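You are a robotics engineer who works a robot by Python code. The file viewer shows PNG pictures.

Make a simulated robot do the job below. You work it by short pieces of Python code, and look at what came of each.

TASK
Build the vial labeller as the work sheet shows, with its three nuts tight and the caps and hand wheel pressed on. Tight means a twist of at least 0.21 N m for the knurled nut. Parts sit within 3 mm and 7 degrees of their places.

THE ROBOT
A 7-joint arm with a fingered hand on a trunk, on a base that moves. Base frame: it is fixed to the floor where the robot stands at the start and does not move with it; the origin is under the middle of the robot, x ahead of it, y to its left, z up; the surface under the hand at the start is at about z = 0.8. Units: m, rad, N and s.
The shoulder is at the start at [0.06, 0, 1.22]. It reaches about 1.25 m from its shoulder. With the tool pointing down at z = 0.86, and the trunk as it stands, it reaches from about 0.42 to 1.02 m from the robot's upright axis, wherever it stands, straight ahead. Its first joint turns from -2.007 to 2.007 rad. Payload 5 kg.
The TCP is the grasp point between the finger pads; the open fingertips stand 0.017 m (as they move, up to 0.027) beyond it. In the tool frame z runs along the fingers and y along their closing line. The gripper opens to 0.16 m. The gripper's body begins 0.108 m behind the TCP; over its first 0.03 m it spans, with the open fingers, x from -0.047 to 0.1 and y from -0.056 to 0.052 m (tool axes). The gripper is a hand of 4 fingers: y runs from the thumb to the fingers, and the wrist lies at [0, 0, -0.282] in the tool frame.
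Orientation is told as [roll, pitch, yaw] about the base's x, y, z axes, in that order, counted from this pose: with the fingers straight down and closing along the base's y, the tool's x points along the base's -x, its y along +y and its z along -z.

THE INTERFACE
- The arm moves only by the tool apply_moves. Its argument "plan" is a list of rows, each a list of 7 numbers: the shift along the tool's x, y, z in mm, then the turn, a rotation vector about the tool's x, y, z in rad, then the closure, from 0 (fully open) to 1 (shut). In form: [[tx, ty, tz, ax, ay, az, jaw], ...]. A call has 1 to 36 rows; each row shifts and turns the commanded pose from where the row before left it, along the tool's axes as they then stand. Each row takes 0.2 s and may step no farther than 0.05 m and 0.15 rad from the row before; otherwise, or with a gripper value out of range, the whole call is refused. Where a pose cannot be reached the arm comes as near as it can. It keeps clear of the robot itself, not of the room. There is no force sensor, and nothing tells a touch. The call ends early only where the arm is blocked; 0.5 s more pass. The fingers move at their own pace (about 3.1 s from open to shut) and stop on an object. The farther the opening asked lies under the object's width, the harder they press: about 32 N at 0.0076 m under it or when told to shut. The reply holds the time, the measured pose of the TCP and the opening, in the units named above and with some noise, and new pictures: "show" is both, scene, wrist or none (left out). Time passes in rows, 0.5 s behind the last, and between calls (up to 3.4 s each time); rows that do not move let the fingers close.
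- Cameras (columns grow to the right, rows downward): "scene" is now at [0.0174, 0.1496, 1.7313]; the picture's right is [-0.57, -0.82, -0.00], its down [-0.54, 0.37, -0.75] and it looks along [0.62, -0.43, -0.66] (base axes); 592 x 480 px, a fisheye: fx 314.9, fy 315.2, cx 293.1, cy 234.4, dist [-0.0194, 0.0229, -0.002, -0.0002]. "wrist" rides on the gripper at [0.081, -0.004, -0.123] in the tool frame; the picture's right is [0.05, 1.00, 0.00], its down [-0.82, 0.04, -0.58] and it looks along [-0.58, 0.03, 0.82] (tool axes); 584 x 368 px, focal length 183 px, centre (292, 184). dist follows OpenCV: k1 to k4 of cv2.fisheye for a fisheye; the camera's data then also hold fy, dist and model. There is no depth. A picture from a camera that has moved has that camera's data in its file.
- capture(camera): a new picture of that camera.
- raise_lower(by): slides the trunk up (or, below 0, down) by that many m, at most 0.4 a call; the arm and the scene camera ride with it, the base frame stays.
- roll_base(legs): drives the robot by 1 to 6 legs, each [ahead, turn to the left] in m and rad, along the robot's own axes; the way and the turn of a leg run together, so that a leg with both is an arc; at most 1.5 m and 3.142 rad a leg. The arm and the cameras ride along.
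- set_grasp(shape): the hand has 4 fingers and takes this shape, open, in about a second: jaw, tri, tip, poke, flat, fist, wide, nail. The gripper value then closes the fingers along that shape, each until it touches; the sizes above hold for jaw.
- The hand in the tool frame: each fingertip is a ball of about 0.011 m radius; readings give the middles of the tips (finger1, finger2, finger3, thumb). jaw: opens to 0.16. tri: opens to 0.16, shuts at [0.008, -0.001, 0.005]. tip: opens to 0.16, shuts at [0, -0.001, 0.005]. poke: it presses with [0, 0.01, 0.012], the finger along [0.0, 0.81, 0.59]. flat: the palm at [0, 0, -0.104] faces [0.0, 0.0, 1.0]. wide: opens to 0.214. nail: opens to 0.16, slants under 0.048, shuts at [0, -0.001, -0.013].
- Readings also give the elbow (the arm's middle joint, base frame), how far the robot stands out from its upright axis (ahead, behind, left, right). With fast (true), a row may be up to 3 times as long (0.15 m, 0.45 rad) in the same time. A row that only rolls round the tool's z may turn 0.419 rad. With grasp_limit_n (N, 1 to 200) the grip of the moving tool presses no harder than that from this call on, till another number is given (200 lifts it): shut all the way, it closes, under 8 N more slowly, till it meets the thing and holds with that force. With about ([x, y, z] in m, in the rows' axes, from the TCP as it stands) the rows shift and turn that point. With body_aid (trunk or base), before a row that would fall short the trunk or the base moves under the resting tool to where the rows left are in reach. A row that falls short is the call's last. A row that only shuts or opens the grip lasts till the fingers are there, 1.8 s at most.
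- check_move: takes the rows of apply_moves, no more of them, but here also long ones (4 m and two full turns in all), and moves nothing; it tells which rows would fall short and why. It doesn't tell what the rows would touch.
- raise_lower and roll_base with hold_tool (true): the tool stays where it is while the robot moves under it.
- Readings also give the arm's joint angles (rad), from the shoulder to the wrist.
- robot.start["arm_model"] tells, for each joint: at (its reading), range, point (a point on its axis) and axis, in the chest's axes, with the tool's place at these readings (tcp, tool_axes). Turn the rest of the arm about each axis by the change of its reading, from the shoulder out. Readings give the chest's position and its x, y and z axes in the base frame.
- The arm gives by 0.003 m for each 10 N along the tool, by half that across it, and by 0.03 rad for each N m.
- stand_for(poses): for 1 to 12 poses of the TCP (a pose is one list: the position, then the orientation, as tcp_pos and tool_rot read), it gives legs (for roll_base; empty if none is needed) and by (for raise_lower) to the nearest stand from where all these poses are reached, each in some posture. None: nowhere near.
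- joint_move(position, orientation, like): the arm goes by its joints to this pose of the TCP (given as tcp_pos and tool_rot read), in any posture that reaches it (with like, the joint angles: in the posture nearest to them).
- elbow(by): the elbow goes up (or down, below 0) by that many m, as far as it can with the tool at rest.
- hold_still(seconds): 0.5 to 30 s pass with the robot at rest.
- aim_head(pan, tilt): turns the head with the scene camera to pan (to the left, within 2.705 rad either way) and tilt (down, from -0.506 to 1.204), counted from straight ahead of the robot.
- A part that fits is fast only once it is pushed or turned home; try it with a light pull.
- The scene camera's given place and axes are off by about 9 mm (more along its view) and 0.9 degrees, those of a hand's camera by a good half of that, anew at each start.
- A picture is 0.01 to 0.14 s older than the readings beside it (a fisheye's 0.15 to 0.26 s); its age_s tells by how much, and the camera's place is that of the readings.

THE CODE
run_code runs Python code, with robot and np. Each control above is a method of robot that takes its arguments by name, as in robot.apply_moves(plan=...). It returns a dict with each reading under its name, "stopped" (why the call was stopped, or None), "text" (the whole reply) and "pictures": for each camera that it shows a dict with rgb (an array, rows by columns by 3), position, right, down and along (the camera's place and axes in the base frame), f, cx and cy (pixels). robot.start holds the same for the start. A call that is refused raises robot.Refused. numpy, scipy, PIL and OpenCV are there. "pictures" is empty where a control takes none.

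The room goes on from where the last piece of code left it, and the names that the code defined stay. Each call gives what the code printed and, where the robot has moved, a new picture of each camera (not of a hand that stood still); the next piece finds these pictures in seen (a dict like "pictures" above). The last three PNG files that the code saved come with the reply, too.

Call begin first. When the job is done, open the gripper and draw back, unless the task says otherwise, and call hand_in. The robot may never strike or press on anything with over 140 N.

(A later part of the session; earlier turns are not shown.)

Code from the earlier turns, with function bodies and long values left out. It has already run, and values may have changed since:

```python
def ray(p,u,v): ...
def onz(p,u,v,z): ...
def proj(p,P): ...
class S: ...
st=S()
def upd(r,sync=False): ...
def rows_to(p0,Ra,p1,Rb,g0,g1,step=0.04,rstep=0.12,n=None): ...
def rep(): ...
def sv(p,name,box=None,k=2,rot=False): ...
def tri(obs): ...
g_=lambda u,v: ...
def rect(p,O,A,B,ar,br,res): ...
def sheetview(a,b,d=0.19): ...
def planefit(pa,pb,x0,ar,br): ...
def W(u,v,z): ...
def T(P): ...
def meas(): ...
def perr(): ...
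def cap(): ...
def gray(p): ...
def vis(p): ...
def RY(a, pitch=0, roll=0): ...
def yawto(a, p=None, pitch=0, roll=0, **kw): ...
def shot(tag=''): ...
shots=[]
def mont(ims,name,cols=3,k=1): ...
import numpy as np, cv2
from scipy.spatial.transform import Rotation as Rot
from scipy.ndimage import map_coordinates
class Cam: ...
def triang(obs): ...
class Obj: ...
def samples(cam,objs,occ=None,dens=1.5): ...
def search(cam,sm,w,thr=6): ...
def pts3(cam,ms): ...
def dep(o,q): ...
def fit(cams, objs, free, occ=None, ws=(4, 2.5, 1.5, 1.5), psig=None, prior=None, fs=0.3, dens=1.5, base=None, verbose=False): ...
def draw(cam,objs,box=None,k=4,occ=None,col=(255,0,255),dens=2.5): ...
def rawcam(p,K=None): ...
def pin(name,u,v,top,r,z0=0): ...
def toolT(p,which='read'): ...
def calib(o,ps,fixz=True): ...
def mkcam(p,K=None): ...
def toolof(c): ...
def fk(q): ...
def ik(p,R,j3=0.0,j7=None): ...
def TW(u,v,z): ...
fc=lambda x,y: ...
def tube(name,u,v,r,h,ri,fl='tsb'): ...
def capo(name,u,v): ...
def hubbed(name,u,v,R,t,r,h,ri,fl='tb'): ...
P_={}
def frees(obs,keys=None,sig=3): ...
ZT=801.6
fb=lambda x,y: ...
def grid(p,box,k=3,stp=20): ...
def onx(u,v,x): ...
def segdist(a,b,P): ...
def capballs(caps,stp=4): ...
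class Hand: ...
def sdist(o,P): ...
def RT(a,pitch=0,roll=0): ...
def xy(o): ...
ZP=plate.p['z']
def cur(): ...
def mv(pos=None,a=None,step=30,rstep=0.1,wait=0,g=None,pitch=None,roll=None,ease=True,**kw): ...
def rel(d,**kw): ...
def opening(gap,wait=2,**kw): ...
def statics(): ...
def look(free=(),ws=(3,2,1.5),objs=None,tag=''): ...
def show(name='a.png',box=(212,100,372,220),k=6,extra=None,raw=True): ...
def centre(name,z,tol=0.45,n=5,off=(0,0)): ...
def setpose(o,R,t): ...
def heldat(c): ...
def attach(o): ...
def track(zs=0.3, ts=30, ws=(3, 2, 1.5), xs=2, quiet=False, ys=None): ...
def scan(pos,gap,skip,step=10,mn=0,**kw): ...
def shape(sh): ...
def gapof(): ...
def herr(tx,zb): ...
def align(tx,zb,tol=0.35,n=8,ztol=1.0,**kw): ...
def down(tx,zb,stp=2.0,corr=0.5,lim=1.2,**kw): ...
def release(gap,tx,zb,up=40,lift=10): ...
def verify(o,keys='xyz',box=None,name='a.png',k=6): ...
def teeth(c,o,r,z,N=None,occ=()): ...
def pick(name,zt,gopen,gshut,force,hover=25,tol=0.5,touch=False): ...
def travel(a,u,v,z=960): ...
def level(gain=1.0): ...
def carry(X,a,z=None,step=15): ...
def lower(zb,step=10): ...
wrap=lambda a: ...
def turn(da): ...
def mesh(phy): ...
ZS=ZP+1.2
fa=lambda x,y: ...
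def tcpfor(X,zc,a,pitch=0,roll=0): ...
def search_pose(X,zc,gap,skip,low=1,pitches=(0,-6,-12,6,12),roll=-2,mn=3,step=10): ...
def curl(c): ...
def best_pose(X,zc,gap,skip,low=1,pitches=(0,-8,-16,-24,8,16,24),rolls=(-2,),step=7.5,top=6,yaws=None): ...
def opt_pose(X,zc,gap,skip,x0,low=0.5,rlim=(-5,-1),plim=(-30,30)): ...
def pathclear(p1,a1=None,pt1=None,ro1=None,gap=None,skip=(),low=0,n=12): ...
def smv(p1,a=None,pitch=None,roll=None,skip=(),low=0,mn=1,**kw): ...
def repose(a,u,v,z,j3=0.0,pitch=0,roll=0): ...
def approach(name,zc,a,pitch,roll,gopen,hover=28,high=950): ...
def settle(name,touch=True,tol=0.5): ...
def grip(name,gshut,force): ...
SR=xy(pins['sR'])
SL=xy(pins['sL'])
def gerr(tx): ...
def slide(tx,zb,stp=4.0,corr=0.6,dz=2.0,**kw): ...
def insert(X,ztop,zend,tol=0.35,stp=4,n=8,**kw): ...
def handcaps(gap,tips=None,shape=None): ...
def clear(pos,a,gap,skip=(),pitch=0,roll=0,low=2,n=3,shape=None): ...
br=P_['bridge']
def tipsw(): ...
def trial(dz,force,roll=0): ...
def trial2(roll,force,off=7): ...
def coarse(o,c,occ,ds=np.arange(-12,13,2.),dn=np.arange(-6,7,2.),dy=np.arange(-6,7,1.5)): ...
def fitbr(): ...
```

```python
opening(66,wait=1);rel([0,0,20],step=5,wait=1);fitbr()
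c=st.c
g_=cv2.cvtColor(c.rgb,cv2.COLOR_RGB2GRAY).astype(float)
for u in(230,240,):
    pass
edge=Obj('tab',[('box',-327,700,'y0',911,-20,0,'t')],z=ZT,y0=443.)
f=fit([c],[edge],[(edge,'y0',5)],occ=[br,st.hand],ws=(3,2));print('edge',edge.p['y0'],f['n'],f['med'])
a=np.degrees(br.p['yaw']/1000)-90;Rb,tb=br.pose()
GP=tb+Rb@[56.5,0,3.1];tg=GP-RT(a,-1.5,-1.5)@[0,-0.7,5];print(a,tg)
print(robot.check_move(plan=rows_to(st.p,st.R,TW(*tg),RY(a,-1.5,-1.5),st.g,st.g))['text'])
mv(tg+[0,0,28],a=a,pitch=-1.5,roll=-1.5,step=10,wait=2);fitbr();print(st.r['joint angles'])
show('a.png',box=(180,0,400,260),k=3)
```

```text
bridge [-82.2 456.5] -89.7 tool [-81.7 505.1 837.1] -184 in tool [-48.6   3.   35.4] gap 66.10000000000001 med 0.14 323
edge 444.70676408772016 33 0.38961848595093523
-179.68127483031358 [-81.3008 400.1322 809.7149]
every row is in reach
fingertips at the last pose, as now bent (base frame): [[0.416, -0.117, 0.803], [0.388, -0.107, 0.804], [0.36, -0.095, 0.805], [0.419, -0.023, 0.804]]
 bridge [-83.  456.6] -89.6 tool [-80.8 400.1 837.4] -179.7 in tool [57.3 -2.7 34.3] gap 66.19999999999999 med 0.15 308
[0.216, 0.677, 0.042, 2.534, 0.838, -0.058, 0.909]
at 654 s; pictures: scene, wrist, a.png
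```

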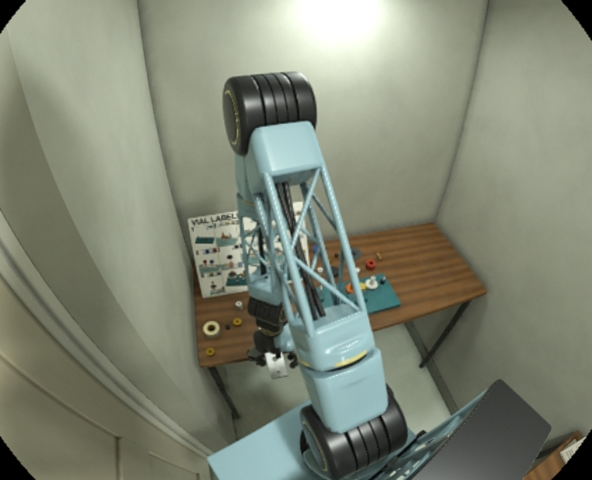

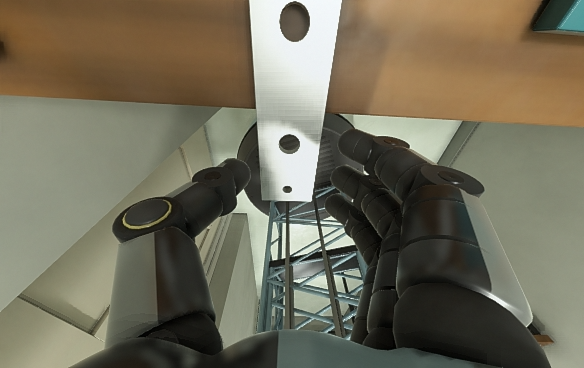

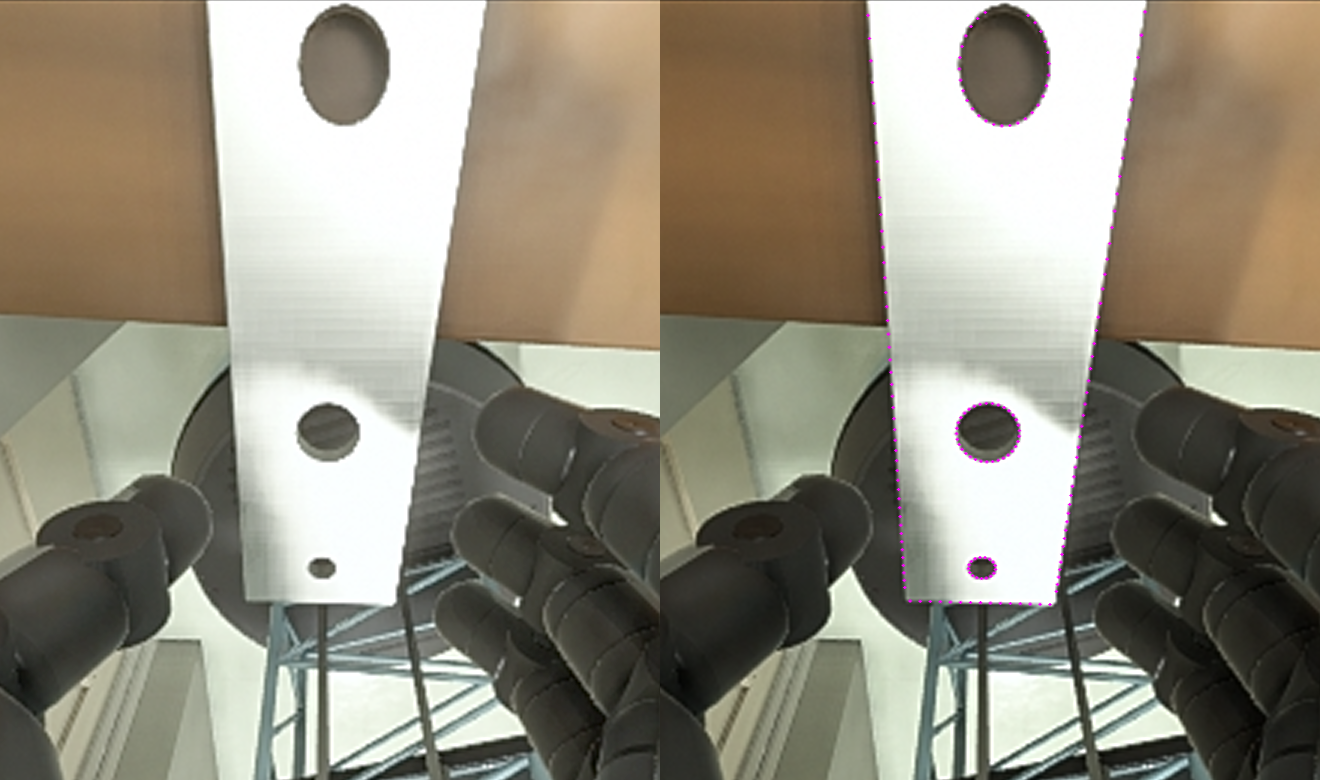

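```python
br.p['h']=6.1
Rb,tb=br.pose();GP=tb+Rb@[56.5,0,3.05];tg=GP-RT(a,-1.5,-1.5)@[0,-0.7,5]
rel([0,0,-20],step=6,wait=1);look();rel(tg-st.t,step=3,wait=2)
for i in range(5):
    look();e=tg-st.t;print(e.round(2),st.fit['D'][0].round(1),st.fit['med'])
    if np.abs(e[:2]).max()<0.8 and abs(e[2])<0.4: break
    rel(e*0.8,wait=2)
print((tipsw()-[0,0,ZT]).round(1))
opening(56,wait=1,grasp_limit_n=20);r=opening(44,wait=4);fitbr();print((tipsw()-[0,0,ZT]).round(1))
attach(br);track(zs=1,ys=20,ts=60);rel([0,0,3],step=1.5,wait=1)
for i in range(3):
    look();o=track(zs=3,ys=20,ts=60);upd(robot.hold_still(seconds=2))
show('a.png',box=(180,0,400,260),k=3)
```

```text
[ 0.09  0.99 -0.49] [ 0.  -0.7  0.6  1.7 -0.3  1. ] 0.17462505777912973
[-0.21 -0.23 -0.35] [ 0.2  0.3  0.6  2.  -0.4  1.7] 0.17983439992179923
[[ -37.5  430.2    2.5]
 [ -37.7  400.8    3.4]
 [ -38.3  370.7    3.7]
 [-125.9  400.     3.2]]
 bridge [-82.5 456. ] -89.5 tool [-82.  399.8 809.1] -179.7 in tool [56.4 -0.5  6. ] gap 50.9 med 0.22 325
[[ -47.   429.9    1.1]
 [ -46.   399.9    1.2]
 [ -46.9  369.8    2.7]
 [-118.7  399.4    2.9]]
 held: base [-82.5  455.99 800.94] tilt [-7.  1.] in tool [56.4  -0.51  6.67] ax [-20.  23.] n 483 med 0.17 sd [0.02 0.03 0.08 1.03 4.15 0.42] gap 0.0509
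 held: base [-82.49 457.24 803.49] tilt [-24.  14.] in tool [56.35 -0.42  7.55] ax [-5. 36.] n 479 med 0.15 sd [0.02 0.03 0.08 1.05 4.56 0.42] gap 0.0509
 held: base [-82.54 457.27 803.57] tilt [-24.  12.] in tool [56.4  -0.42  7.47] ax [-6. 34.] n 478 med 0.16 sd [0.02 0.03 0.08 1.07 4.56 0.42] gap 0.0509
 held: base [-82.54 457.27 803.58] tilt [-24.  13.] in tool [56.4  -0.42  7.46] ax [-6. 35.] n 478 med 0.15 sd [0.02 0.03 0.08 1.07 4.58 0.42] gap 0.0509
at 668 s; pictures: scene, wrist, a.png
```

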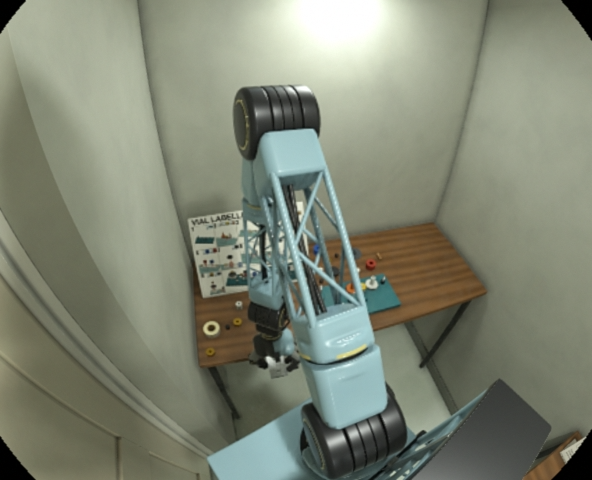

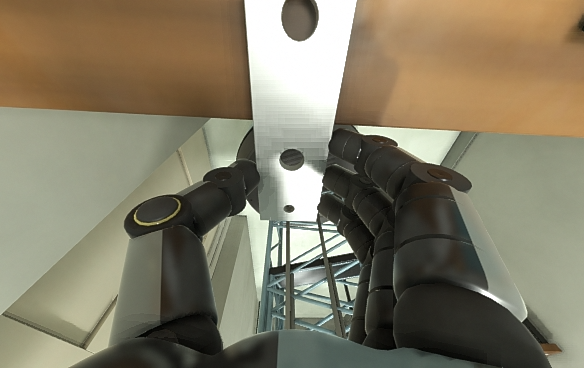

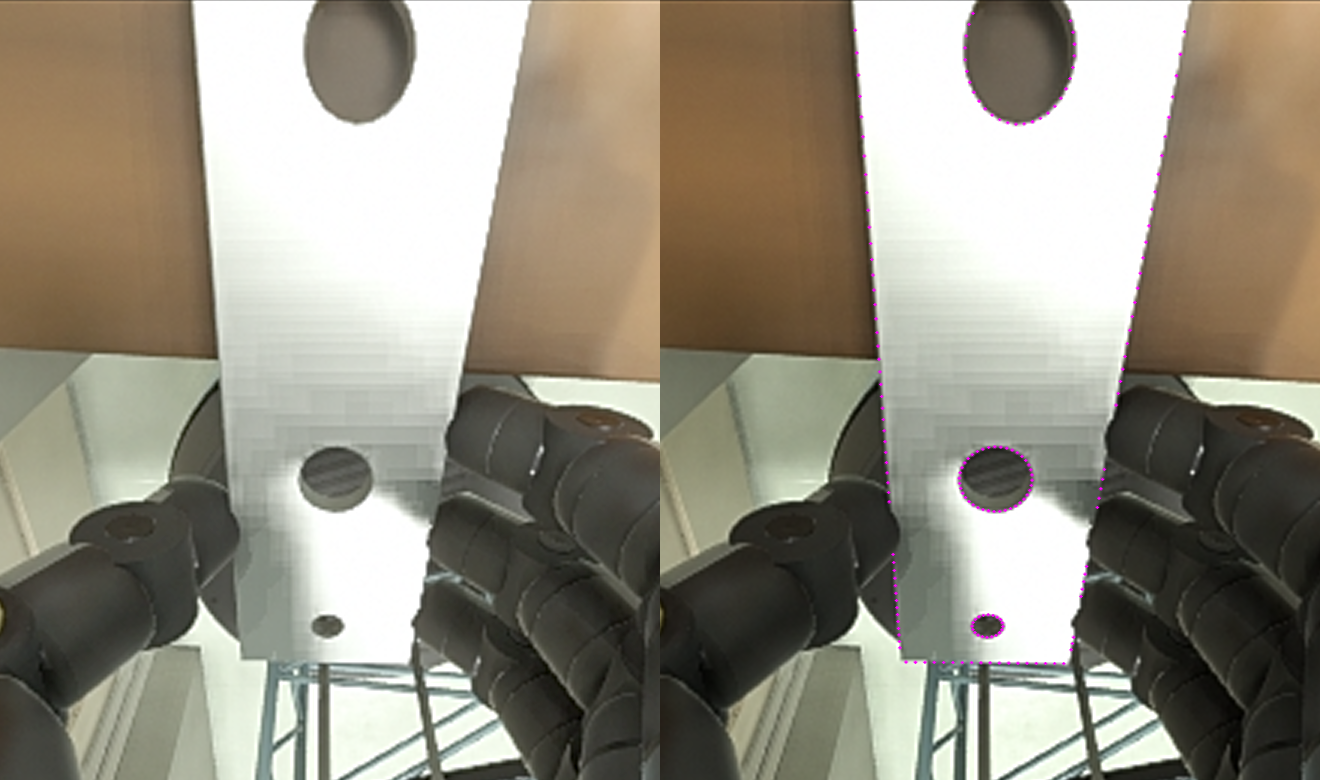

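```python
for k in range(4):
    rel([0,0,3],step=1.5,wait=2);look();o=track(zs=3,ys=20,ts=60)
for k in range(3):
    upd(robot.hold_still(seconds=3));look();o=track(zs=3,ys=20,ts=60)
print(o.at([-106,0,0]),(np.array(st.r['fingertips'])*1000).round().tolist())
```

```text
held: base [-82.42 457.14 804.98] tilt [-42.   6.] in tool [56.32 -0.33  8.54] ax [12. 28.] n 481 med 0.16 sd [0.02 0.03 0.08 1.09 4.41 0.42] gap 0.0509
 held: base [-82.25 457.1  807.47] tilt [-49.   5.] in tool [56.34 -0.32  8.76] ax [17. 26.] n 479 med 0.17 sd [0.02 0.03 0.08 1.13 4.76 0.42] gap 0.0509
 held: base [-82.36 456.67 811.94] tilt [-44.   0.] in tool [56.34 -0.33  8.82] ax [18. 24.] n 479 med 0.15 sd [0.02 0.03 0.08 1.12 4.72 0.42] gap 0.0509
 held: base [-84.08 457.49 815.06] tilt [-46.  -1.] in tool [56.37 -0.33  8.81] ax [19. 23.] n 479 med 0.14 sd [0.02 0.03 0.08 1.1  4.69 0.42] gap 0.0509
 held: base [-84.09 457.46 815.01] tilt [-46.   0.] in tool [56.35 -0.33  8.86] ax [19. 24.] n 479 med 0.15 sd [0.02 0.03 0.08 1.09 4.7  0.42] gap 0.0509
 held: base [-84.5  457.41 814.18] tilt [-56. -14.] in tool [56.32 -0.76  9.69] ax [29. 10.] n 477 med 0.16 sd [0.02 0.03 0.08 1.1  4.5  0.43] gap 0.0501
 held: base [-84.5  457.38 814.1 ] tilt [-57. -14.] in tool [56.3  -0.77  9.76] ax [30. 10.] n 478 med 0.16 sd [0.02 0.03 0.08 1.1  4.51 0.43] gap 0.0501
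[-84.6951 563.2143 808.0938] [[30.0, 35.0, 6.0], [0.0, 36.0, 7.0], [-30.0, 33.0, 6.0], [-1.0, -37.0, 4.0]]
at 683 s; pictures: scene, wrist
```

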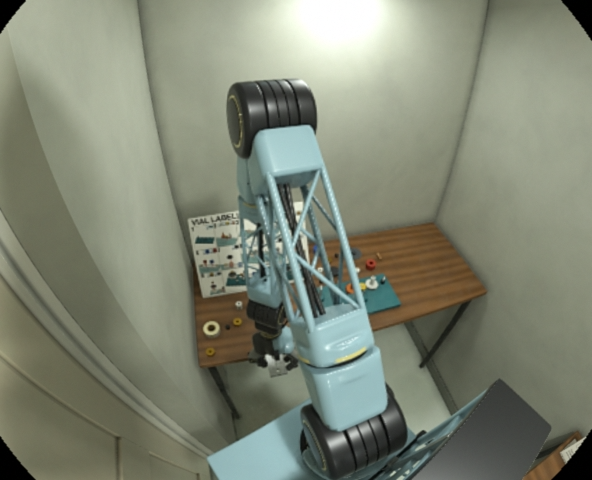

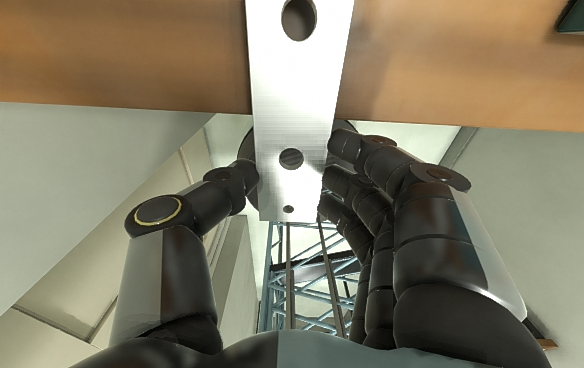

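```python
def trk(quiet=False): look();return track(zs=2,ys=20,ts=40,quiet=quiet)
level();rel([0,0,25],step=6);rel([0,70,15],step=8,wait=1);trk()
assert abs(gapof()-50)<2.5
rel([0,0,915-st.hobj.p['z']],step=10)
CB=(SL+SR)/2;YB=np.arctan2(*(SR-SL)[::-1])*1000;print(CB,YB,np.linalg.norm(SR-SL))
off=RT(-90,st.pitch,st.roll)@st.ht
mv([CB[0]-off[0],CB[1]-off[1],cur()[2]],a=-90,step=12,rstep=0.05,wait=2);trk();print(st.hobj.p['yaw'],st.r['joint angles'])
show('a.png',box=(150,0,430,260),k=2.6)
```

```text
held: base [-83.05 529.29 846.9 ] tilt [-12.  -0.] in tool [56.24 -0.74 10.16] ax [37. 19.] n 460 med 0.15 sd [0.02 0.03 0.09 1.22 4.49 0.42] gap 0.0499
[294.2053 616.357 ] -1.829096676827472 179.7131657910701
 held: base [295.16 618.5  914.08] tilt [-13. -29.] in tool [56.08 -1.01 11.71] ax [56. 17.] n 467 med 0.17 sd [0.04 0.02 0.09 4.36 1.17 0.45] gap 0.0495
4.304736778266244 [0.944, 0.756, -0.014, 1.759, 0.058, 0.639, -0.641]
at 699 s; pictures: scene, wrist, a.png
```

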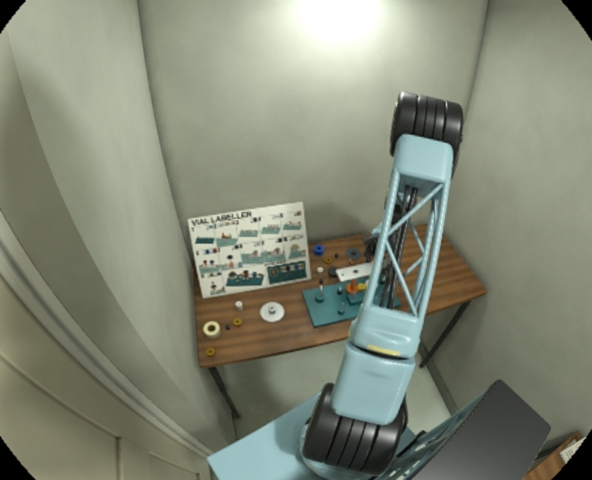

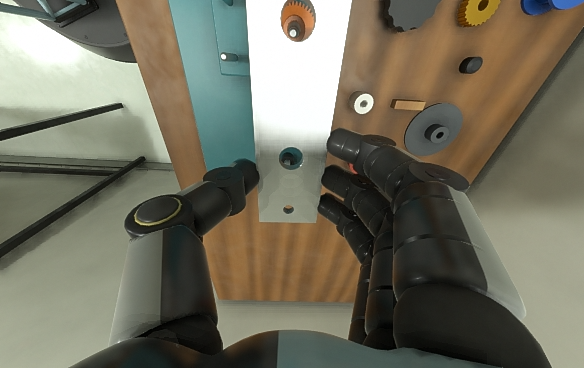

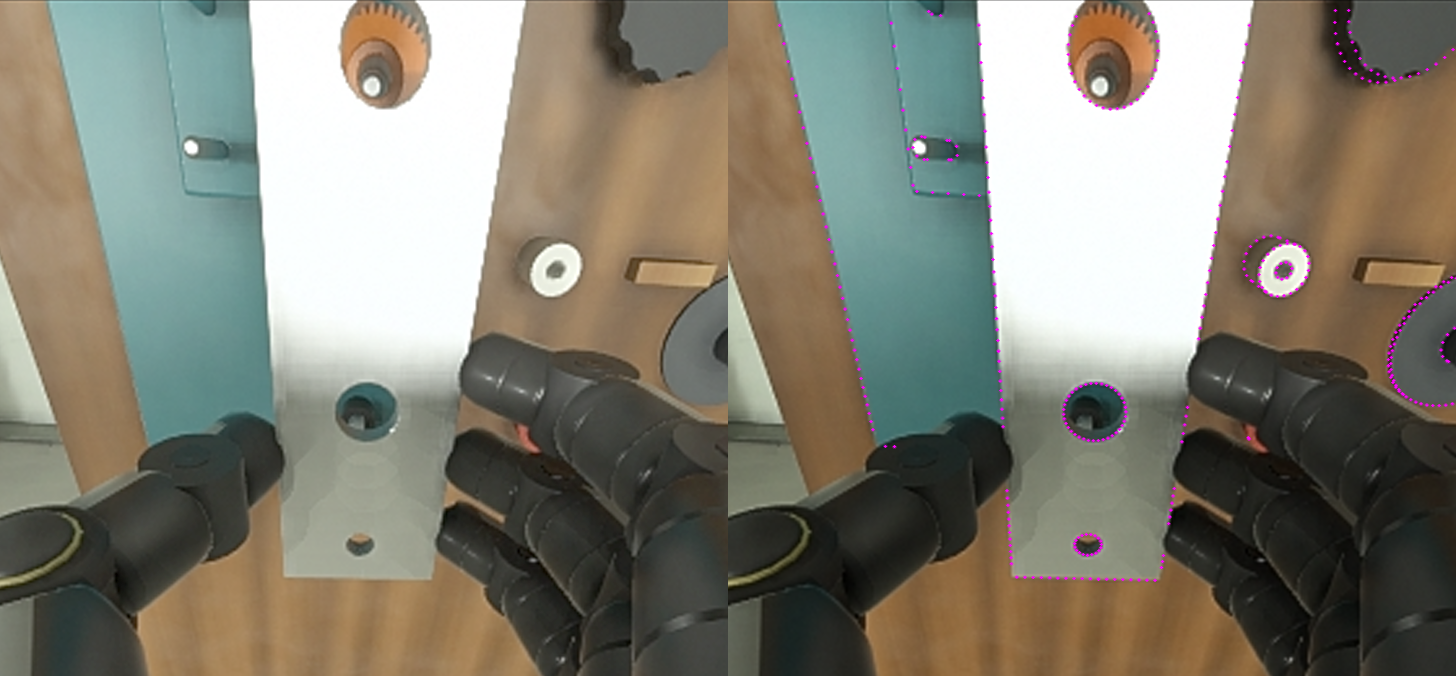

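```python
def bstep(zb,gain=1.0,step=8,lev=1.0,wait=2):
    o=st.hobj;ax=o.pose()[0][:,2];a_=RT(st.yaw).T@ax
    pt=st.pitch+lev*np.degrees(a_[0]);ro=st.roll-lev*np.degrees(a_[1]);ya=st.yaw+gain*np.degrees((YB-o.p['yaw'])/1000)
    e=herr(CB,zb);e[:2]*=gain
    d=RT(st.yaw,st.pitch,st.roll)@st.ht-RT(ya,pt,ro)@st.ht
    mv(cur()+d+e,a=ya,pitch=pt,roll=ro,step=step,wait=wait);o=trk(True)
    eL=SL-o.at([-90,0,0])[:2];eR=SR-o.at([90,0,0])[:2]
    print(' z',round(o.p['z'],1),'errL',eL.round(2),'errR',eR.round(2),'tilt',np.round([o.p['tx'],o.p['ty']]),'in tool',st.ht.round(1),(st.hR[:2,2]*1000).round(),'gap',round(gapof(),1),'dz',round((cur()-st.t)[2],1));return max(np.linalg.norm(eL),np.linalg.norm(eR))
e=bstep(885)
for i in range(3):
    if e<0.7: break
    e=bstep(884.5,0.8,lev=0.5)
e=bstep(876,0.5,step=3,lev=0.3,wait=1)
show('a.png',box=(150,0,430,260),k=2.6)
```

```text
z 884.1 errL [ 0.7  -1.24] errR [ 0.42 -0.88] tilt [5. 2.] in tool [56.1 -1.  11.8] [57. 17.] gap 49.5 dz 7.4
 z 884.1 errL [-0.25 -0.06] errR [-0.53  0.13] tilt [-1.  4.] in tool [56.1 -1.1 11.8] [55. 23.] gap 48.8 dz 7.8
 z 876.0 errL [-0.33 -0.08] errR [-0.62  0.24] tilt [-3.  4.] in tool [56.1 -1.1 11.8] [56. 25.] gap 48.8 dz 7.9
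at 703 s; pictures: scene, wrist, a.png
```

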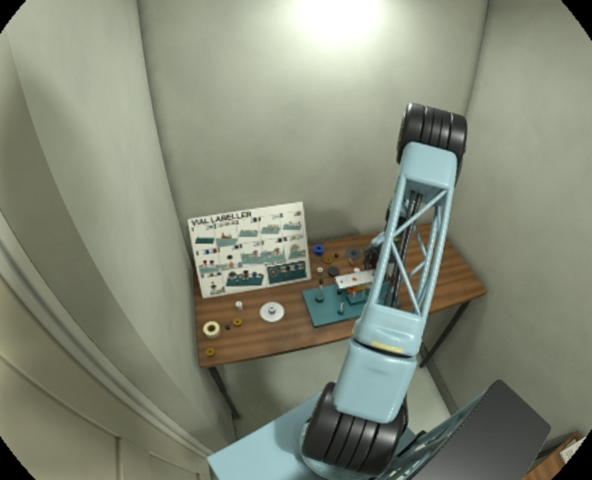

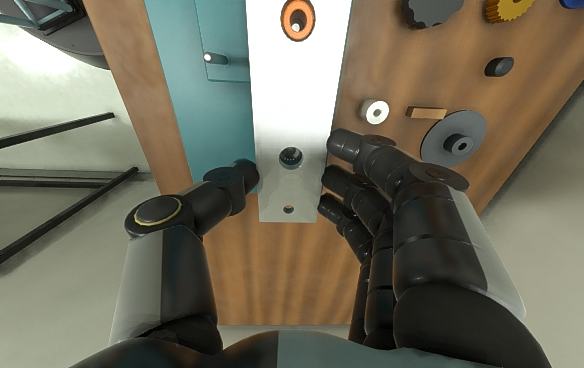

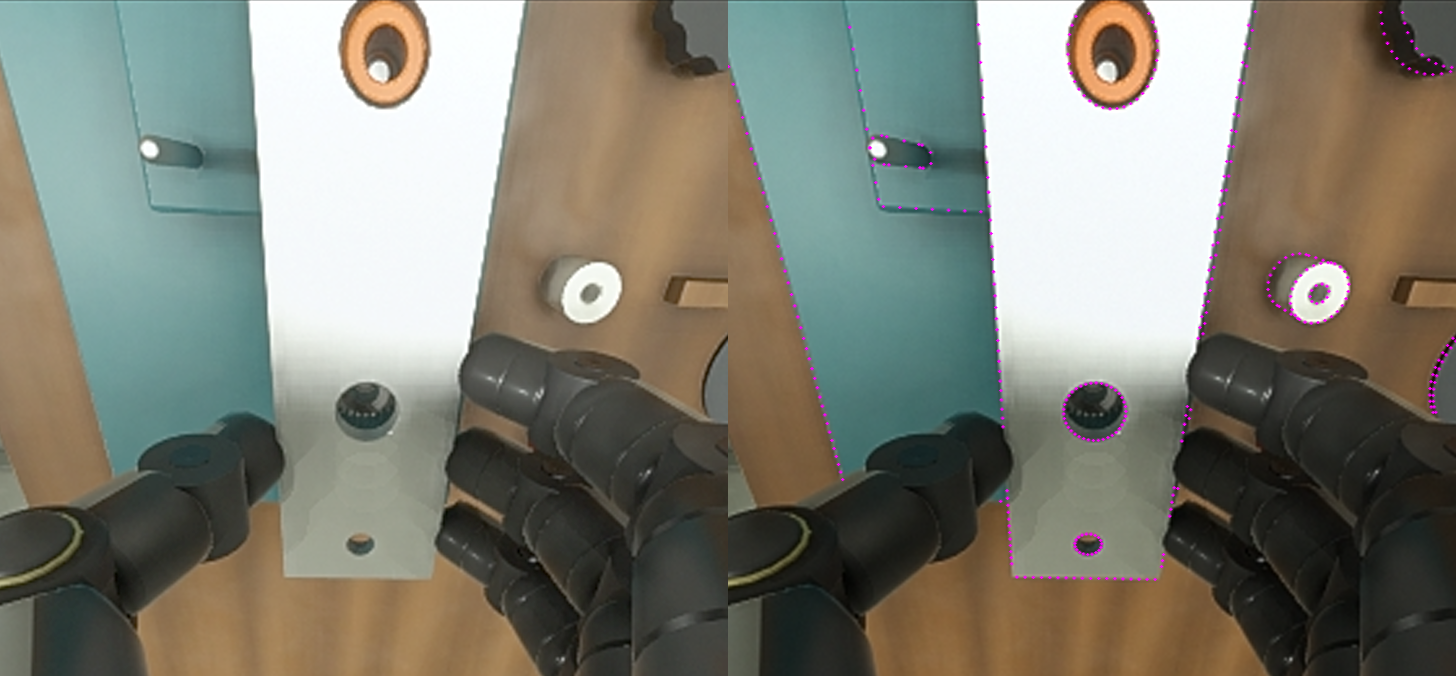

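```python
e=bstep(867,0.7,step=4,lev=0.3,wait=1)
if e>0.9: e=bstep(867,0.8,lev=0.3)
e=bstep(861,0.5,step=3,lev=0.3,wait=1)
e=bstep(856,0.7,step=3,lev=0.3)
for i in range(3):
    if e<0.55: break
    e=bstep(856,0.75,lev=0.3)
e=bstep(851,0.3,step=2,lev=0,wait=1)
e=bstep(846,0.3,step=2,lev=0,wait=1)
show('a.png',box=(150,0,430,260),k=2.6)
```

```text
z 867.2 errL [0.37 1.43] errR [0.08 0.04] tilt [ 2. -2.] in tool [56.1 -1.1 12. ] [57. 20.] gap 48.8 dz 7.2
 z 866.9 errL [-0.22 -0.02] errR [-0.5   0.12] tilt [ 2. -6.] in tool [56.1 -1.1 12. ] [58. 21.] gap 48.8 dz 7.0
 z 861.8 errL [ 0.51 -0.34] errR [ 0.22 -0.18] tilt [-2.  0.] in tool [56.  -1.1 12.2] [59. 18.] gap 48.8 dz 6.4
 z 855.5 errL [ 0.19 -0.57] errR [-0.1  -0.45] tilt [-5.  0.] in tool [56.  -1.1 12.1] [58. 21.] gap 48.8 dz 7.0
 z 855.6 errL [0.33 0.11] errR [0.04 0.29] tilt [-3.  0.] in tool [56.  -1.1 12.1] [58. 19.] gap 48.8 dz 7.4
 z 850.9 errL [0.12 0.69] errR [-0.16  0.8 ] tilt [-2. -2.] in tool [56.1 -1.1 12.1] [59. 18.] gap 48.8 dz 7.4
 z 846.2 errL [0.51 0.32] errR [0.22 0.44] tilt [-2. -1.] in tool [56.1 -1.1 12.1] [59. 17.] gap 48.8 dz 7.3
at 711 s; pictures: scene, wrist, a.png
```

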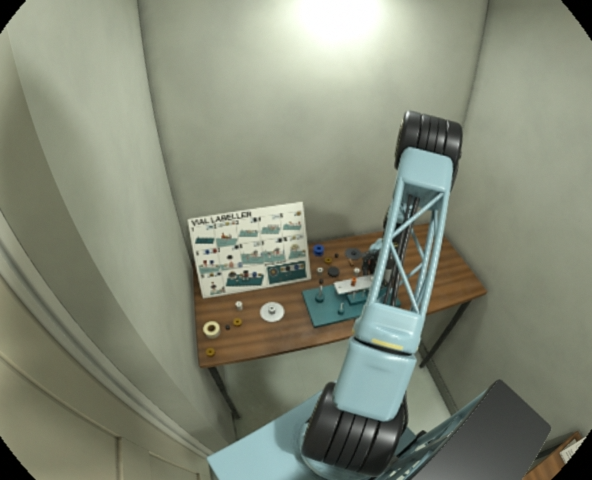

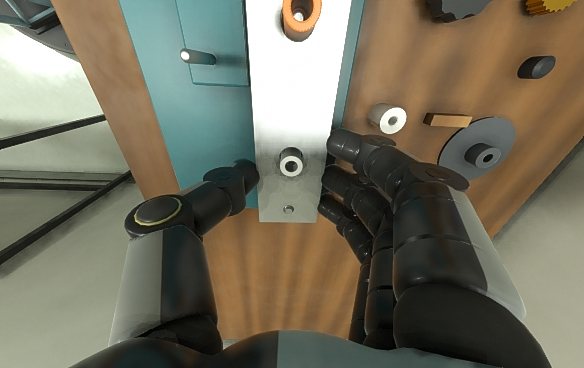

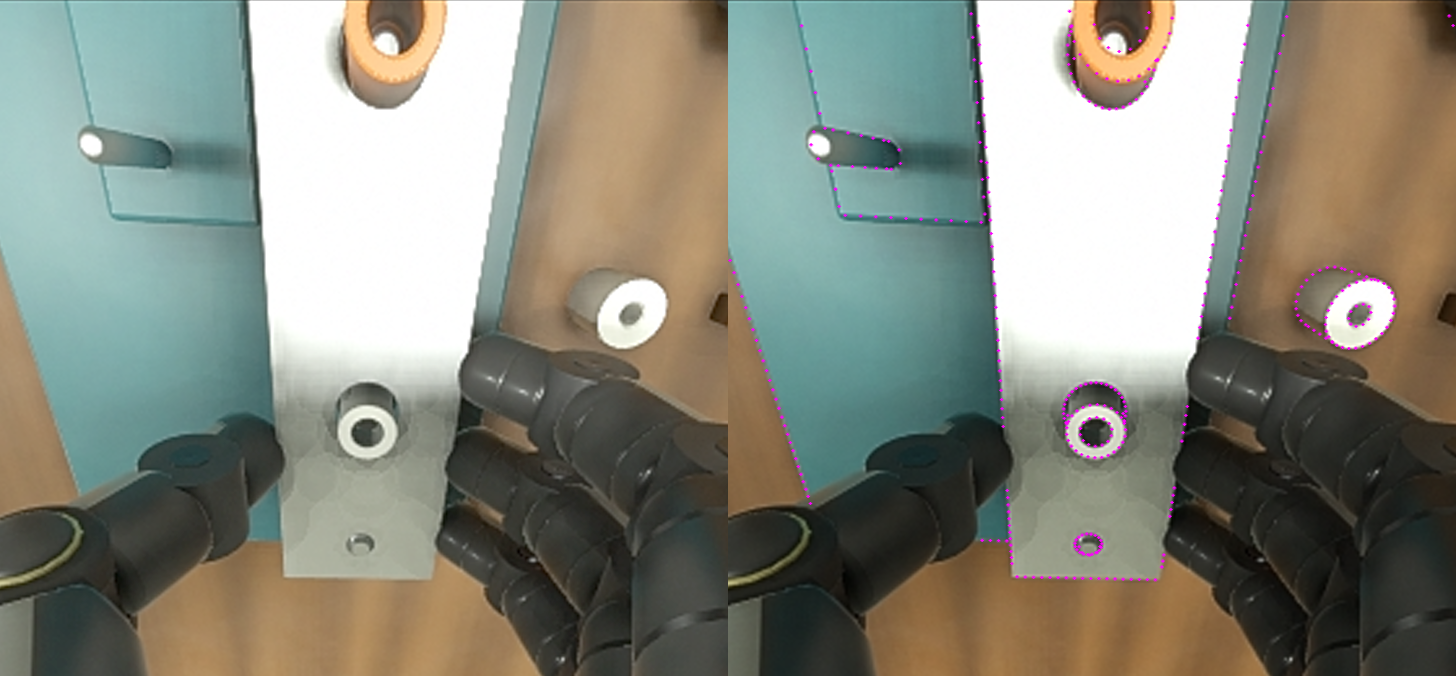

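```python
e=bstep(840,0.5,step=3,lev=0,wait=1)
e=bstep(835.5,0.5,step=2,lev=0,wait=1)
e=bstep(833.3,0.5,step=2,lev=0,wait=1)
ZB=ZS+13.3
o=release(66,CB,ZB,up=70);br.p['yaw']=YB
mv([300,616,930],pitch=0,roll=0,wait=2)
p0=br.p.copy();look([(br,k,s_) for k,s_ in(('x',2),('y',2),('z',2),('tx',20),('ty',20),('yaw',20))]);print({k:round(br.p[k]-p0[k],2) for k in('x','y','z','tx','ty','yaw')});br.p.update(tx=0,ty=0)
show('a.png',box=(150,0,430,260),k=2.6)
```

```text
z 839.7 errL [0.53 0.28] errR [0.24 0.44] tilt [-8. -2.] in tool [56.1 -1.1 12.2] [60. 22.] gap 48.8 dz 7.5
 z 835.5 errL [-0.26 -0.36] errR [-0.54 -0.21] tilt [-7. -2.] in tool [56.1 -1.2 12.2] [61. 21.] gap 49.3 dz 7.6
 z 833.8 errL [ 0.44 -0.14] errR [0.15 0.05] tilt [-9. -3.] in tool [56.1 -1.2 12.1] [62. 24.] gap 49.3 dz 7.2
{'x': np.float64(-0.19), 'y': np.float64(-0.06), 'z': 1.11, 'tx': -0.92, 'ty': -0.97, 'yaw': np.float64(-0.56)}
at 720 s; pictures: scene, wrist, a.png
```

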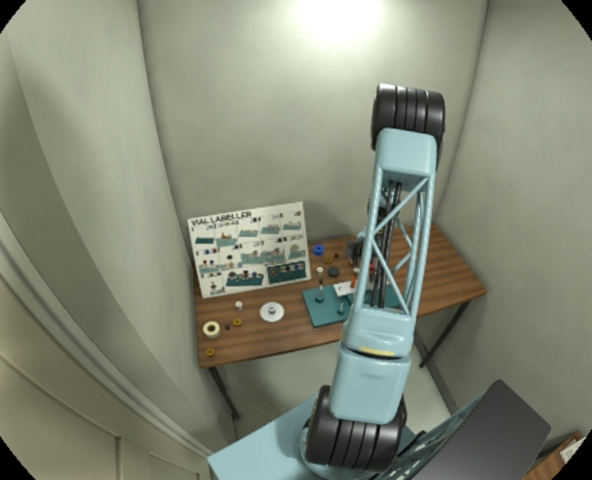

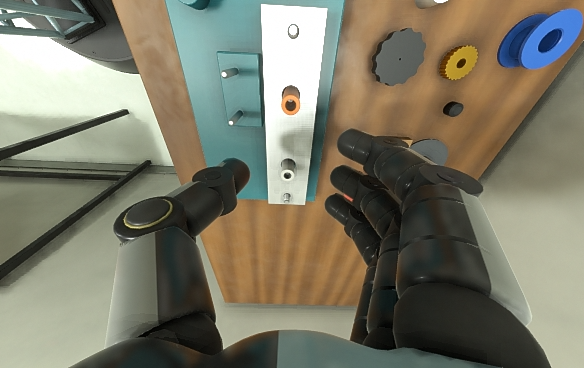

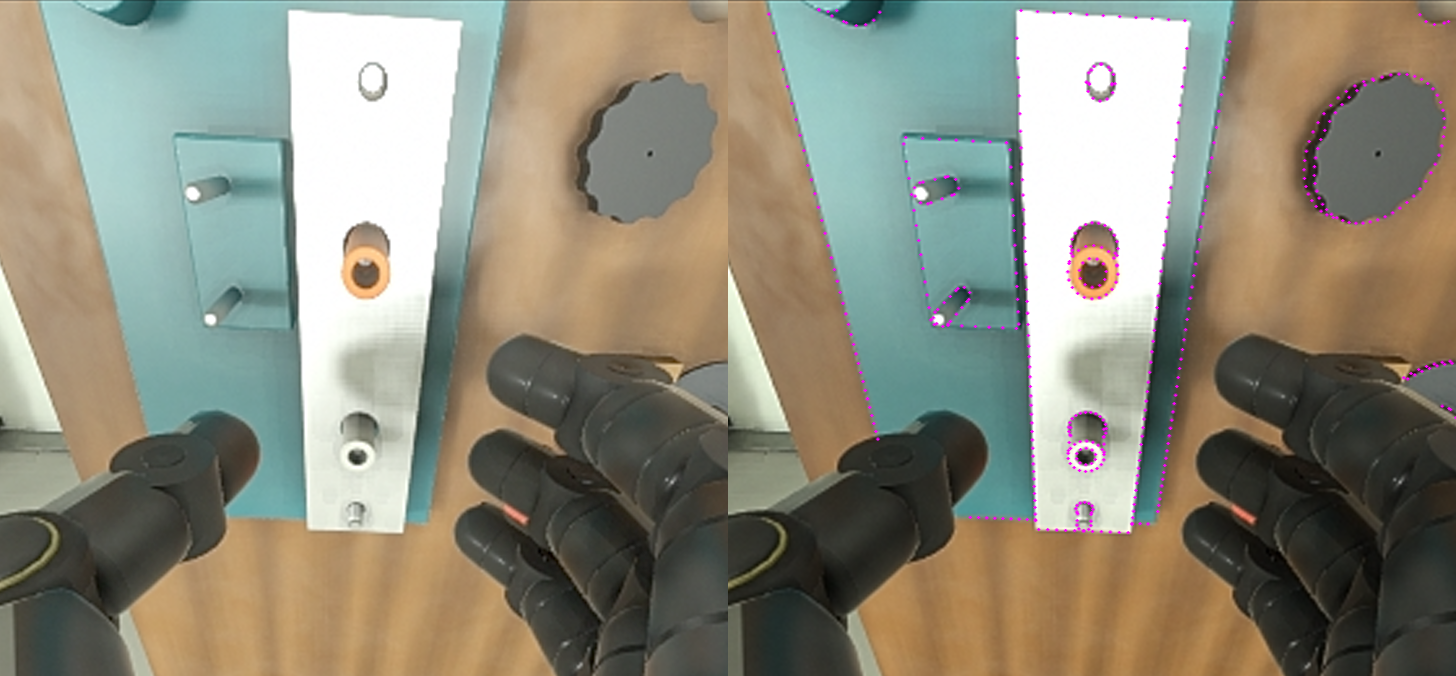

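```python
br.p.update(z=833.3,x=CB[0],y=CB[1],yaw=YB);ZBT=839.4
mv([300,616,980]);opening(160,wait=0);shape('tip')
def ranges(X,zc,gap,skip,low,pitch=0,roll=-1.5,mn=2):
    A=np.arange(-300,62,4);ok=[clear(tcpfor(X,zc,a,pitch,roll),a,gap,skip,pitch,roll,low,n=1)[0] for a in A];out=[];s0=None
    for i,(a,c) in enumerate(zip(A,ok)):
        if c[1]>mn and s0 is None: s0=a
        if (c[1]<=mn or i==len(A)-1) and s0 is not None: out.append((int(s0),int(A[i-1]),c[0]));s0=None
    return out
for nm,X in(('sL',SL),('sR',SR)):
    for zc in(864,853):
        print(nm,zc,'light',ranges(X,zc,36,[nm,'bridge'],1),'| hard',ranges(X,zc,36,[nm,'bridge'],2))
print('nut2');best_pose(xy(P_['nut2']),ZT+13,40,['nut2'],1,pitches=(0,),top=6)
print('nut3');best_pose(xy(P_['nut3']),ZT+13,38,['nut3'],1,pitches=(0,),top=6)
ims=[]
for i,nm in((22,'nut3'),(37,'nut2')):
    c=mkcam(shots[i]);uv=c.proj(np.r_[xy(P_[nm]),ZT+7])[0].round();ims.append(np.clip((draw(c,[],(uv[0]-25,uv[1]-25,uv[0]+25,uv[1]+25),12)/255.)**0.6*255,0,255).astype(np.uint8)[::-1,::-1])
mont(ims,'a.png',2)
```

```text
sL 864 light [(-300, -208, 'orange'), (-152, -28, 'orange'), (28, 56, 'r1')] | hard [(-296, -280, 'r1'), (-256, -248, 'r3'), (-224, -208, 'r3'), (-152, -28, 'orange'), (40, 44, 'r1')]
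sL 853 light [(-296, -276, 'r1'), (-264, -252, 'r2'), (-228, -212, 'orange'), (-152, -32, 'orange'), (36, 52, 'r1')] | hard [(-292, -280, 'r1'), (-256, -252, 'r2'), (-224, -212, 'r3'), (-152, -32, 'orange')]
sR 864 light [(-300, -200, 'white'), (-160, -24, 'orange'), (24, 32, 'r3'), (48, 56, 'white')] | hard [(-300, -200, 'white'), (-160, -24, 'orange'), (24, 36, 'r3'), (48, 56, 'white')]
sR 853 light [(-300, -204, 'white'), (-156, -24, 'orange'), (24, 28, 'r3'), (48, 56, 'sp1')] | hard [(-300, -204, 'white'), (-156, -24, 'orange'), (24, 28, 'r3'), (48, 56, 'sp1')]
nut2
   (-255.0, 0, -2, [('table', 11.7), ('rol1', 14.7), ('cap1', 30.6)])
   (-247.5, 0, -2, [('table', 11.7), ('rol1', 19.3), ('cap1', 27.7)])
   (-240.0, 0, -2, [('table', 11.7), ('rol1', 24.2), ('cap1', 24.2)])
   (-232.5, 0, -2, [('table', 11.7), ('cap1', 20.5), ('rol1', 29.4)])
   (-225.0, 0, -2, [('table', 11.7), ('cap1', 16.7), ('rol1', 34.7)])
   (-217.5, 0, -2, [('table', 11.7), ('cap1', 12.7), ('reeld', 22.6)])
nut3
   (-172.5, 0, -2, [('cap3', 6.4), ('rest1', 9.0), ('disc', 9.1)])
   (-135.0, 0, -2, [('cap3', 5.4), ('sheet', 7.5), ('rol2', 9.2)])
   (60.0, 0, -2, [('wheel', 5.4), ('plate', 8.8), ('rol2', 9.4)])
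   (-165.0, 0, -2, [('disc', 3.6), ('cap3', 3.8), ('rest1', 10.8)])
   (-142.5, 0, -2, [('cap3', 3.2), ('disc', 7.5), ('rol2', 9.9)])
   (-225.0, 0, -2, [('rest1', 2.9), ('blue', 3.3), ('rol3', 9.4)])
at 723 s; pictures: scene, wrist, a.png
```

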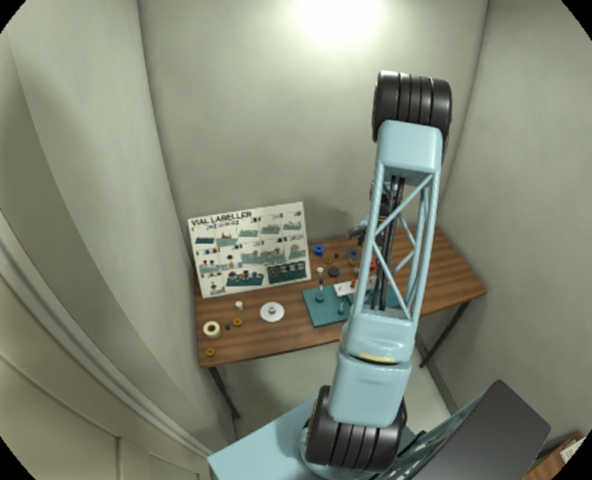

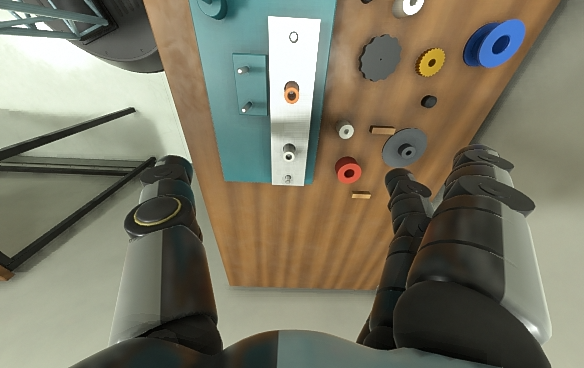

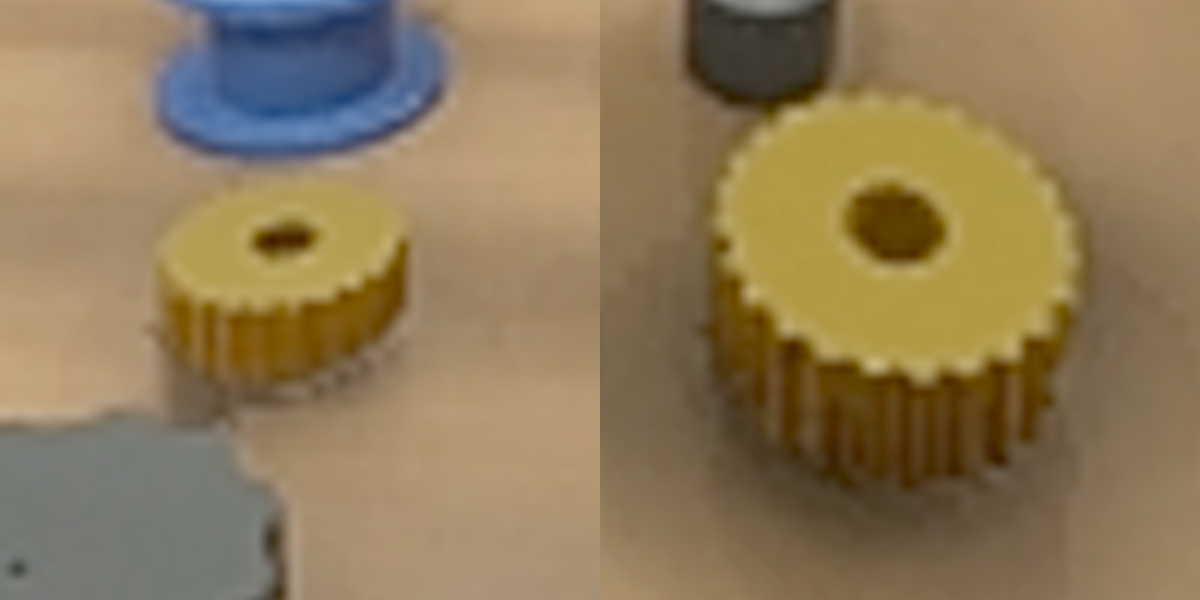

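```python
for nm in('nut1','nut2','nut3'):
    P_[nm].secs=[('cyl','r','b','h','t'),('hole','ri','h'),('cyl',8,0,'b','')];P_[nm].p.update(b=3.,h=14.,r=14.6,z=ZT)
print(ranges(xy(P_['nut2']),ZT+13,40,['nut2'],1.5))
repose(-30,-150,570,960)
approach('nut2',ZT+12.5,-30,0,-1.5,40)
settle('nut2');grip('nut2',22,5);show('a.png',box=(242,130,342,210),k=7)
```

```text
[(-300, -200, 'cap1'), (-128, -36, 'roll'), (52, 56, 'table')]
repose None [0.122, 0.515, 0.01, 2.161, -0.016, 0.466, -0.789] elbow [-0.09  0.33  1.63]
clear [('cap1', 9.3), ('roll', 12.4), ('table', 17.0)]
 centre err [-0.61 -0.56 -0.11] D [ 0.8  0.1 -0.6  0.8  0.7 -0.6] n 597 part [-178.2   582.43]
 centre err [-0.4  -0.56 -0.55] D [ 0.  -0.1  0.5  0.4  1.3  0.6] n 647 part [-178.16  582.48]
 centre err [-0.32 -0.6   0.52] D [ 1.5 -0.1  0.6  0.8  1.   0.9] n 649 part [-178.21  582.47]
 centre err [ 0.01  0.26 -0.27] D [0.6 0.7 0.9 1.5 1.6 1. ] n 652 part [-178.2   582.46]
 before closing: mid [-178.21  582.17  814.35] [-178.21  582.42] cmd-true [-0.7 -0.9 -1.5]
 gap 0.0267 [[30.0, 100.0, 2.0], [-0.0, 21.0, 6.0], [-30.0, 104.0, 1.0], [-0.0, -28.0, 4.0]]
 held: base [-176.38  581.46  801.6 ] tilt [ 3. -2.] in tool [-0.15 -1.68 17.94] ax [ 3. 25.] n 134 med 0.21 sd [0.06 0.06 0.05 6.48 7.63] gap 0.0267
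 held: base [-177.47  581.98  804.85] tilt [12. -2.] in tool [-0.25 -1.43 17.95] ax [12. 24.] n 132 med 0.2 sd [ 0.06  0.06  0.05  8.55 11.7 ] gap 0.0261
at 741 s; pictures: scene, wrist, a.png
```

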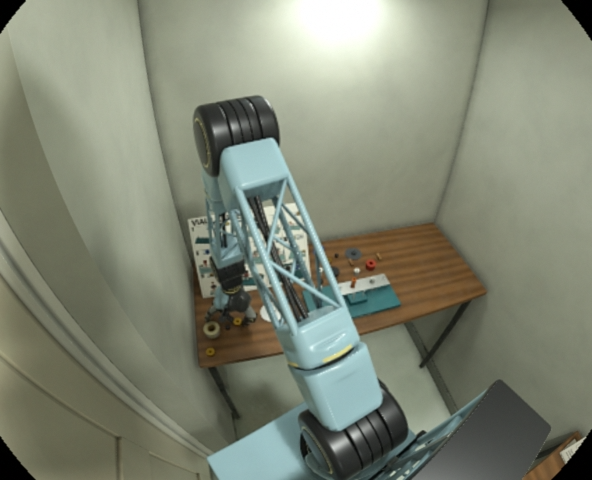

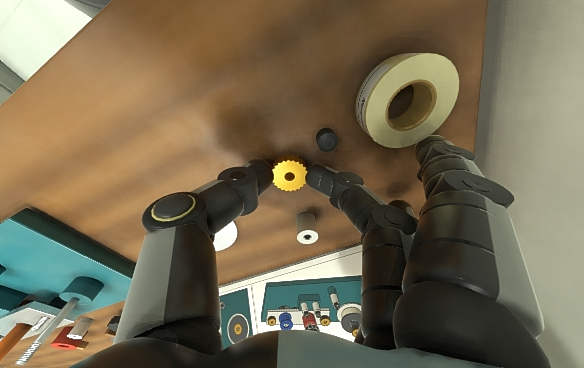

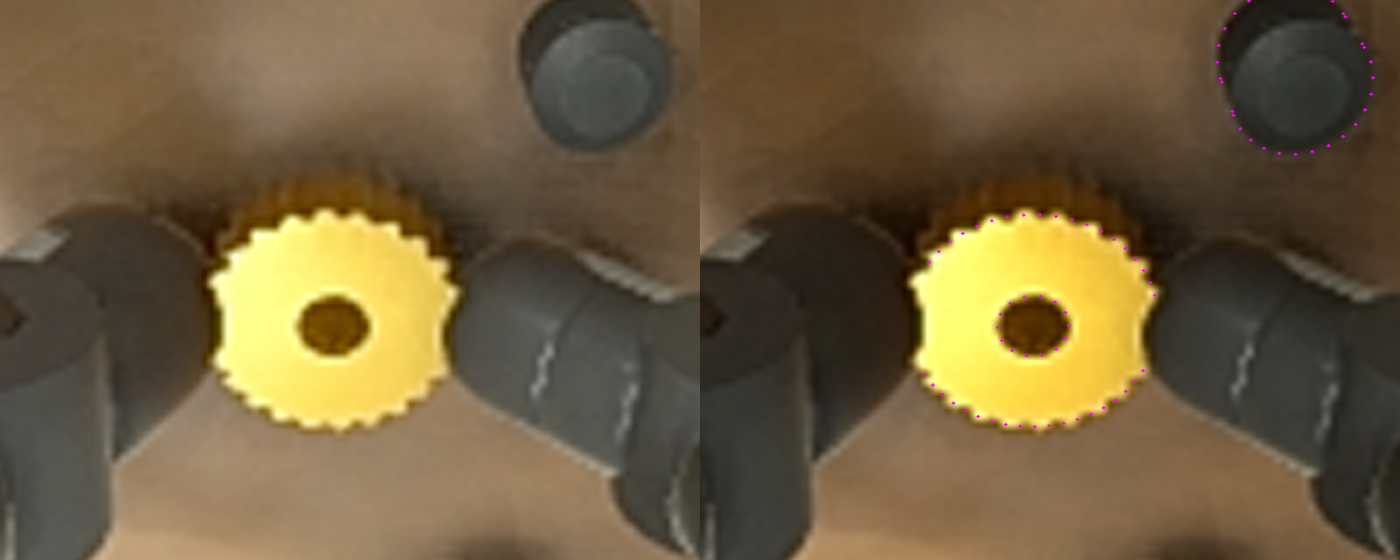

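```python
carry(SR,-36);lower(ZP+36+10);align(SR,ZP+46,tol=0.7,ts=10)
ztop=ZP+35.5
lower(ztop+3,step=4);align(SR,ztop+3,tol=0.3,n=10,ts=10)
st.dz0=(cur()-st.t)[2]
ok=down(SR,ztop-5,stp=1.5,lim=1.0,corr=0.3,ts=15)
show('a.png',box=(242,120,342,210),k=7)
```

```text
held: base [383.81 616.58 906.8 ] tilt [ 4. -2.] in tool [-0.31 -0.89 17.96] ax [ 2. 29.] n 130 med 0.18 sd [ 0.07  0.07  0.05 10.97 14.94] gap 0.0269
[1.054, 0.771, 0.079, 1.724, -0.044, 0.648, -1.546]
 held: base [383.63 615.22 863.85] tilt [-11. -13.] in tool [-0.15 -1.14 17.95] ax [-7. 46.] n 130 med 0.22 sd [ 0.08  0.07  0.05 10.88 14.72] gap 0.0269
 align err [0.44 0.99 0.28] tilt [-12. -13.] in tool [-0.13 -1.15 17.95] gap 26.9 D [ 0.5 -1.1 -0.1  3.1 -1.8 -0.5]
 align err [-1.08 -0.04  0.9 ] tilt [-15. -13.] in tool [-0.14 -1.19 17.95] gap 26.9 D [-0.3 -1.8 -0.5  3.4 -0.9  0. ]
 align err [-0.26 -0.36 -0.72] tilt [-15. -14.] in tool [-0.11 -1.21 17.95] gap 26.9 D [-0.1 -0.8  1.   4.9 -1.8  0.3]
 held: base [383.45 616.34 856.65] tilt [-20. -20.] in tool [-0.13 -1.28 17.94] ax [-10.  57.] n 127 med 0.2 sd [ 0.07  0.07  0.05 10.3  14.49] gap 0.0269
 align err [ 0.61 -0.13 -0.06] tilt [-20. -20.] in tool [-0.14 -1.29 17.94] gap 26.9 D [-0.3 -1.5 -0.   4.4 -1.3  0.1]
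 align err [ 0.6  -0.19 -0.2 ] tilt [-20. -20.] in tool [-0.12 -1.29 17.94] gap 26.9 D [-0.4 -1.5 -0.   4.6 -1.3  0.1]
 align err [ 0.55 -0.17 -0.21] tilt [-21. -21.] in tool [-0.13 -1.32 17.94] gap 26.9 D [-0.4 -1.5  0.   4.7 -1.4  0.1]
 align err [-0.82  0.63  0.26] tilt [-19. -18.] in tool [ 0.32 -1.97 17.91] gap 23.900000000000002 D [-0.7 -1.4 -0.3  4.5 -0.8 -0.1]
 align err [ 0.03  0.39 -0.41] tilt [-20. -15.] in tool [ 0.36 -1.95 17.92] gap 23.900000000000002 D [-0.1 -1.6 -0.5  3.7 -1.2 -0.3]
 align err [ 0.1   0.32 -0.41] tilt [-19. -13.] in tool [ 0.37 -1.9  17.92] gap 23.900000000000002 D [-0.2 -1.6 -0.5  3.8 -1.2 -0.2]
 align err [ 0.09 -0.07  0.07] tilt [-17. -13.] in tool [ 0.26 -1.6  17.92] gap 24.400000000000002 D [-0.2 -1.5 -0.5  3.7 -1.  -0.3]
 down err [-0.99 -0.12 -6.47] tilt [-21. -11.] in tool [ 0.23 -1.36 17.93] gap 24.8 cmd-true [-1.   0.9  0.6]
 down err [-0.01  0.11 -5.31] tilt [-48.   4.] in tool [ 0.67 -1.49 17.92] gap 24.8 cmd-true [-0.4  0.6  0.3]
 down err [ 0.53  0.54 -3.22] tilt [-39.  -2.] in tool [ 0.38 -1.49 17.92] gap 25.0 cmd-true [0.3 1.3 0.9]
 down err [ 0.09  0.17 -2.08] tilt [-86.  20.] in tool [ 1.13 -1.65 17.88] gap 25.0 cmd-true [-0.3  0.4  0.5]
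 down err [ 0.28  0.48 -0.8 ] tilt [-105.   36.] in tool [ 1.46 -1.58 17.85] gap 25.0 cmd-true [-0.4  0.6  0.3]
 !! changed
at 765 s; pictures: scene, wrist, a.png
```

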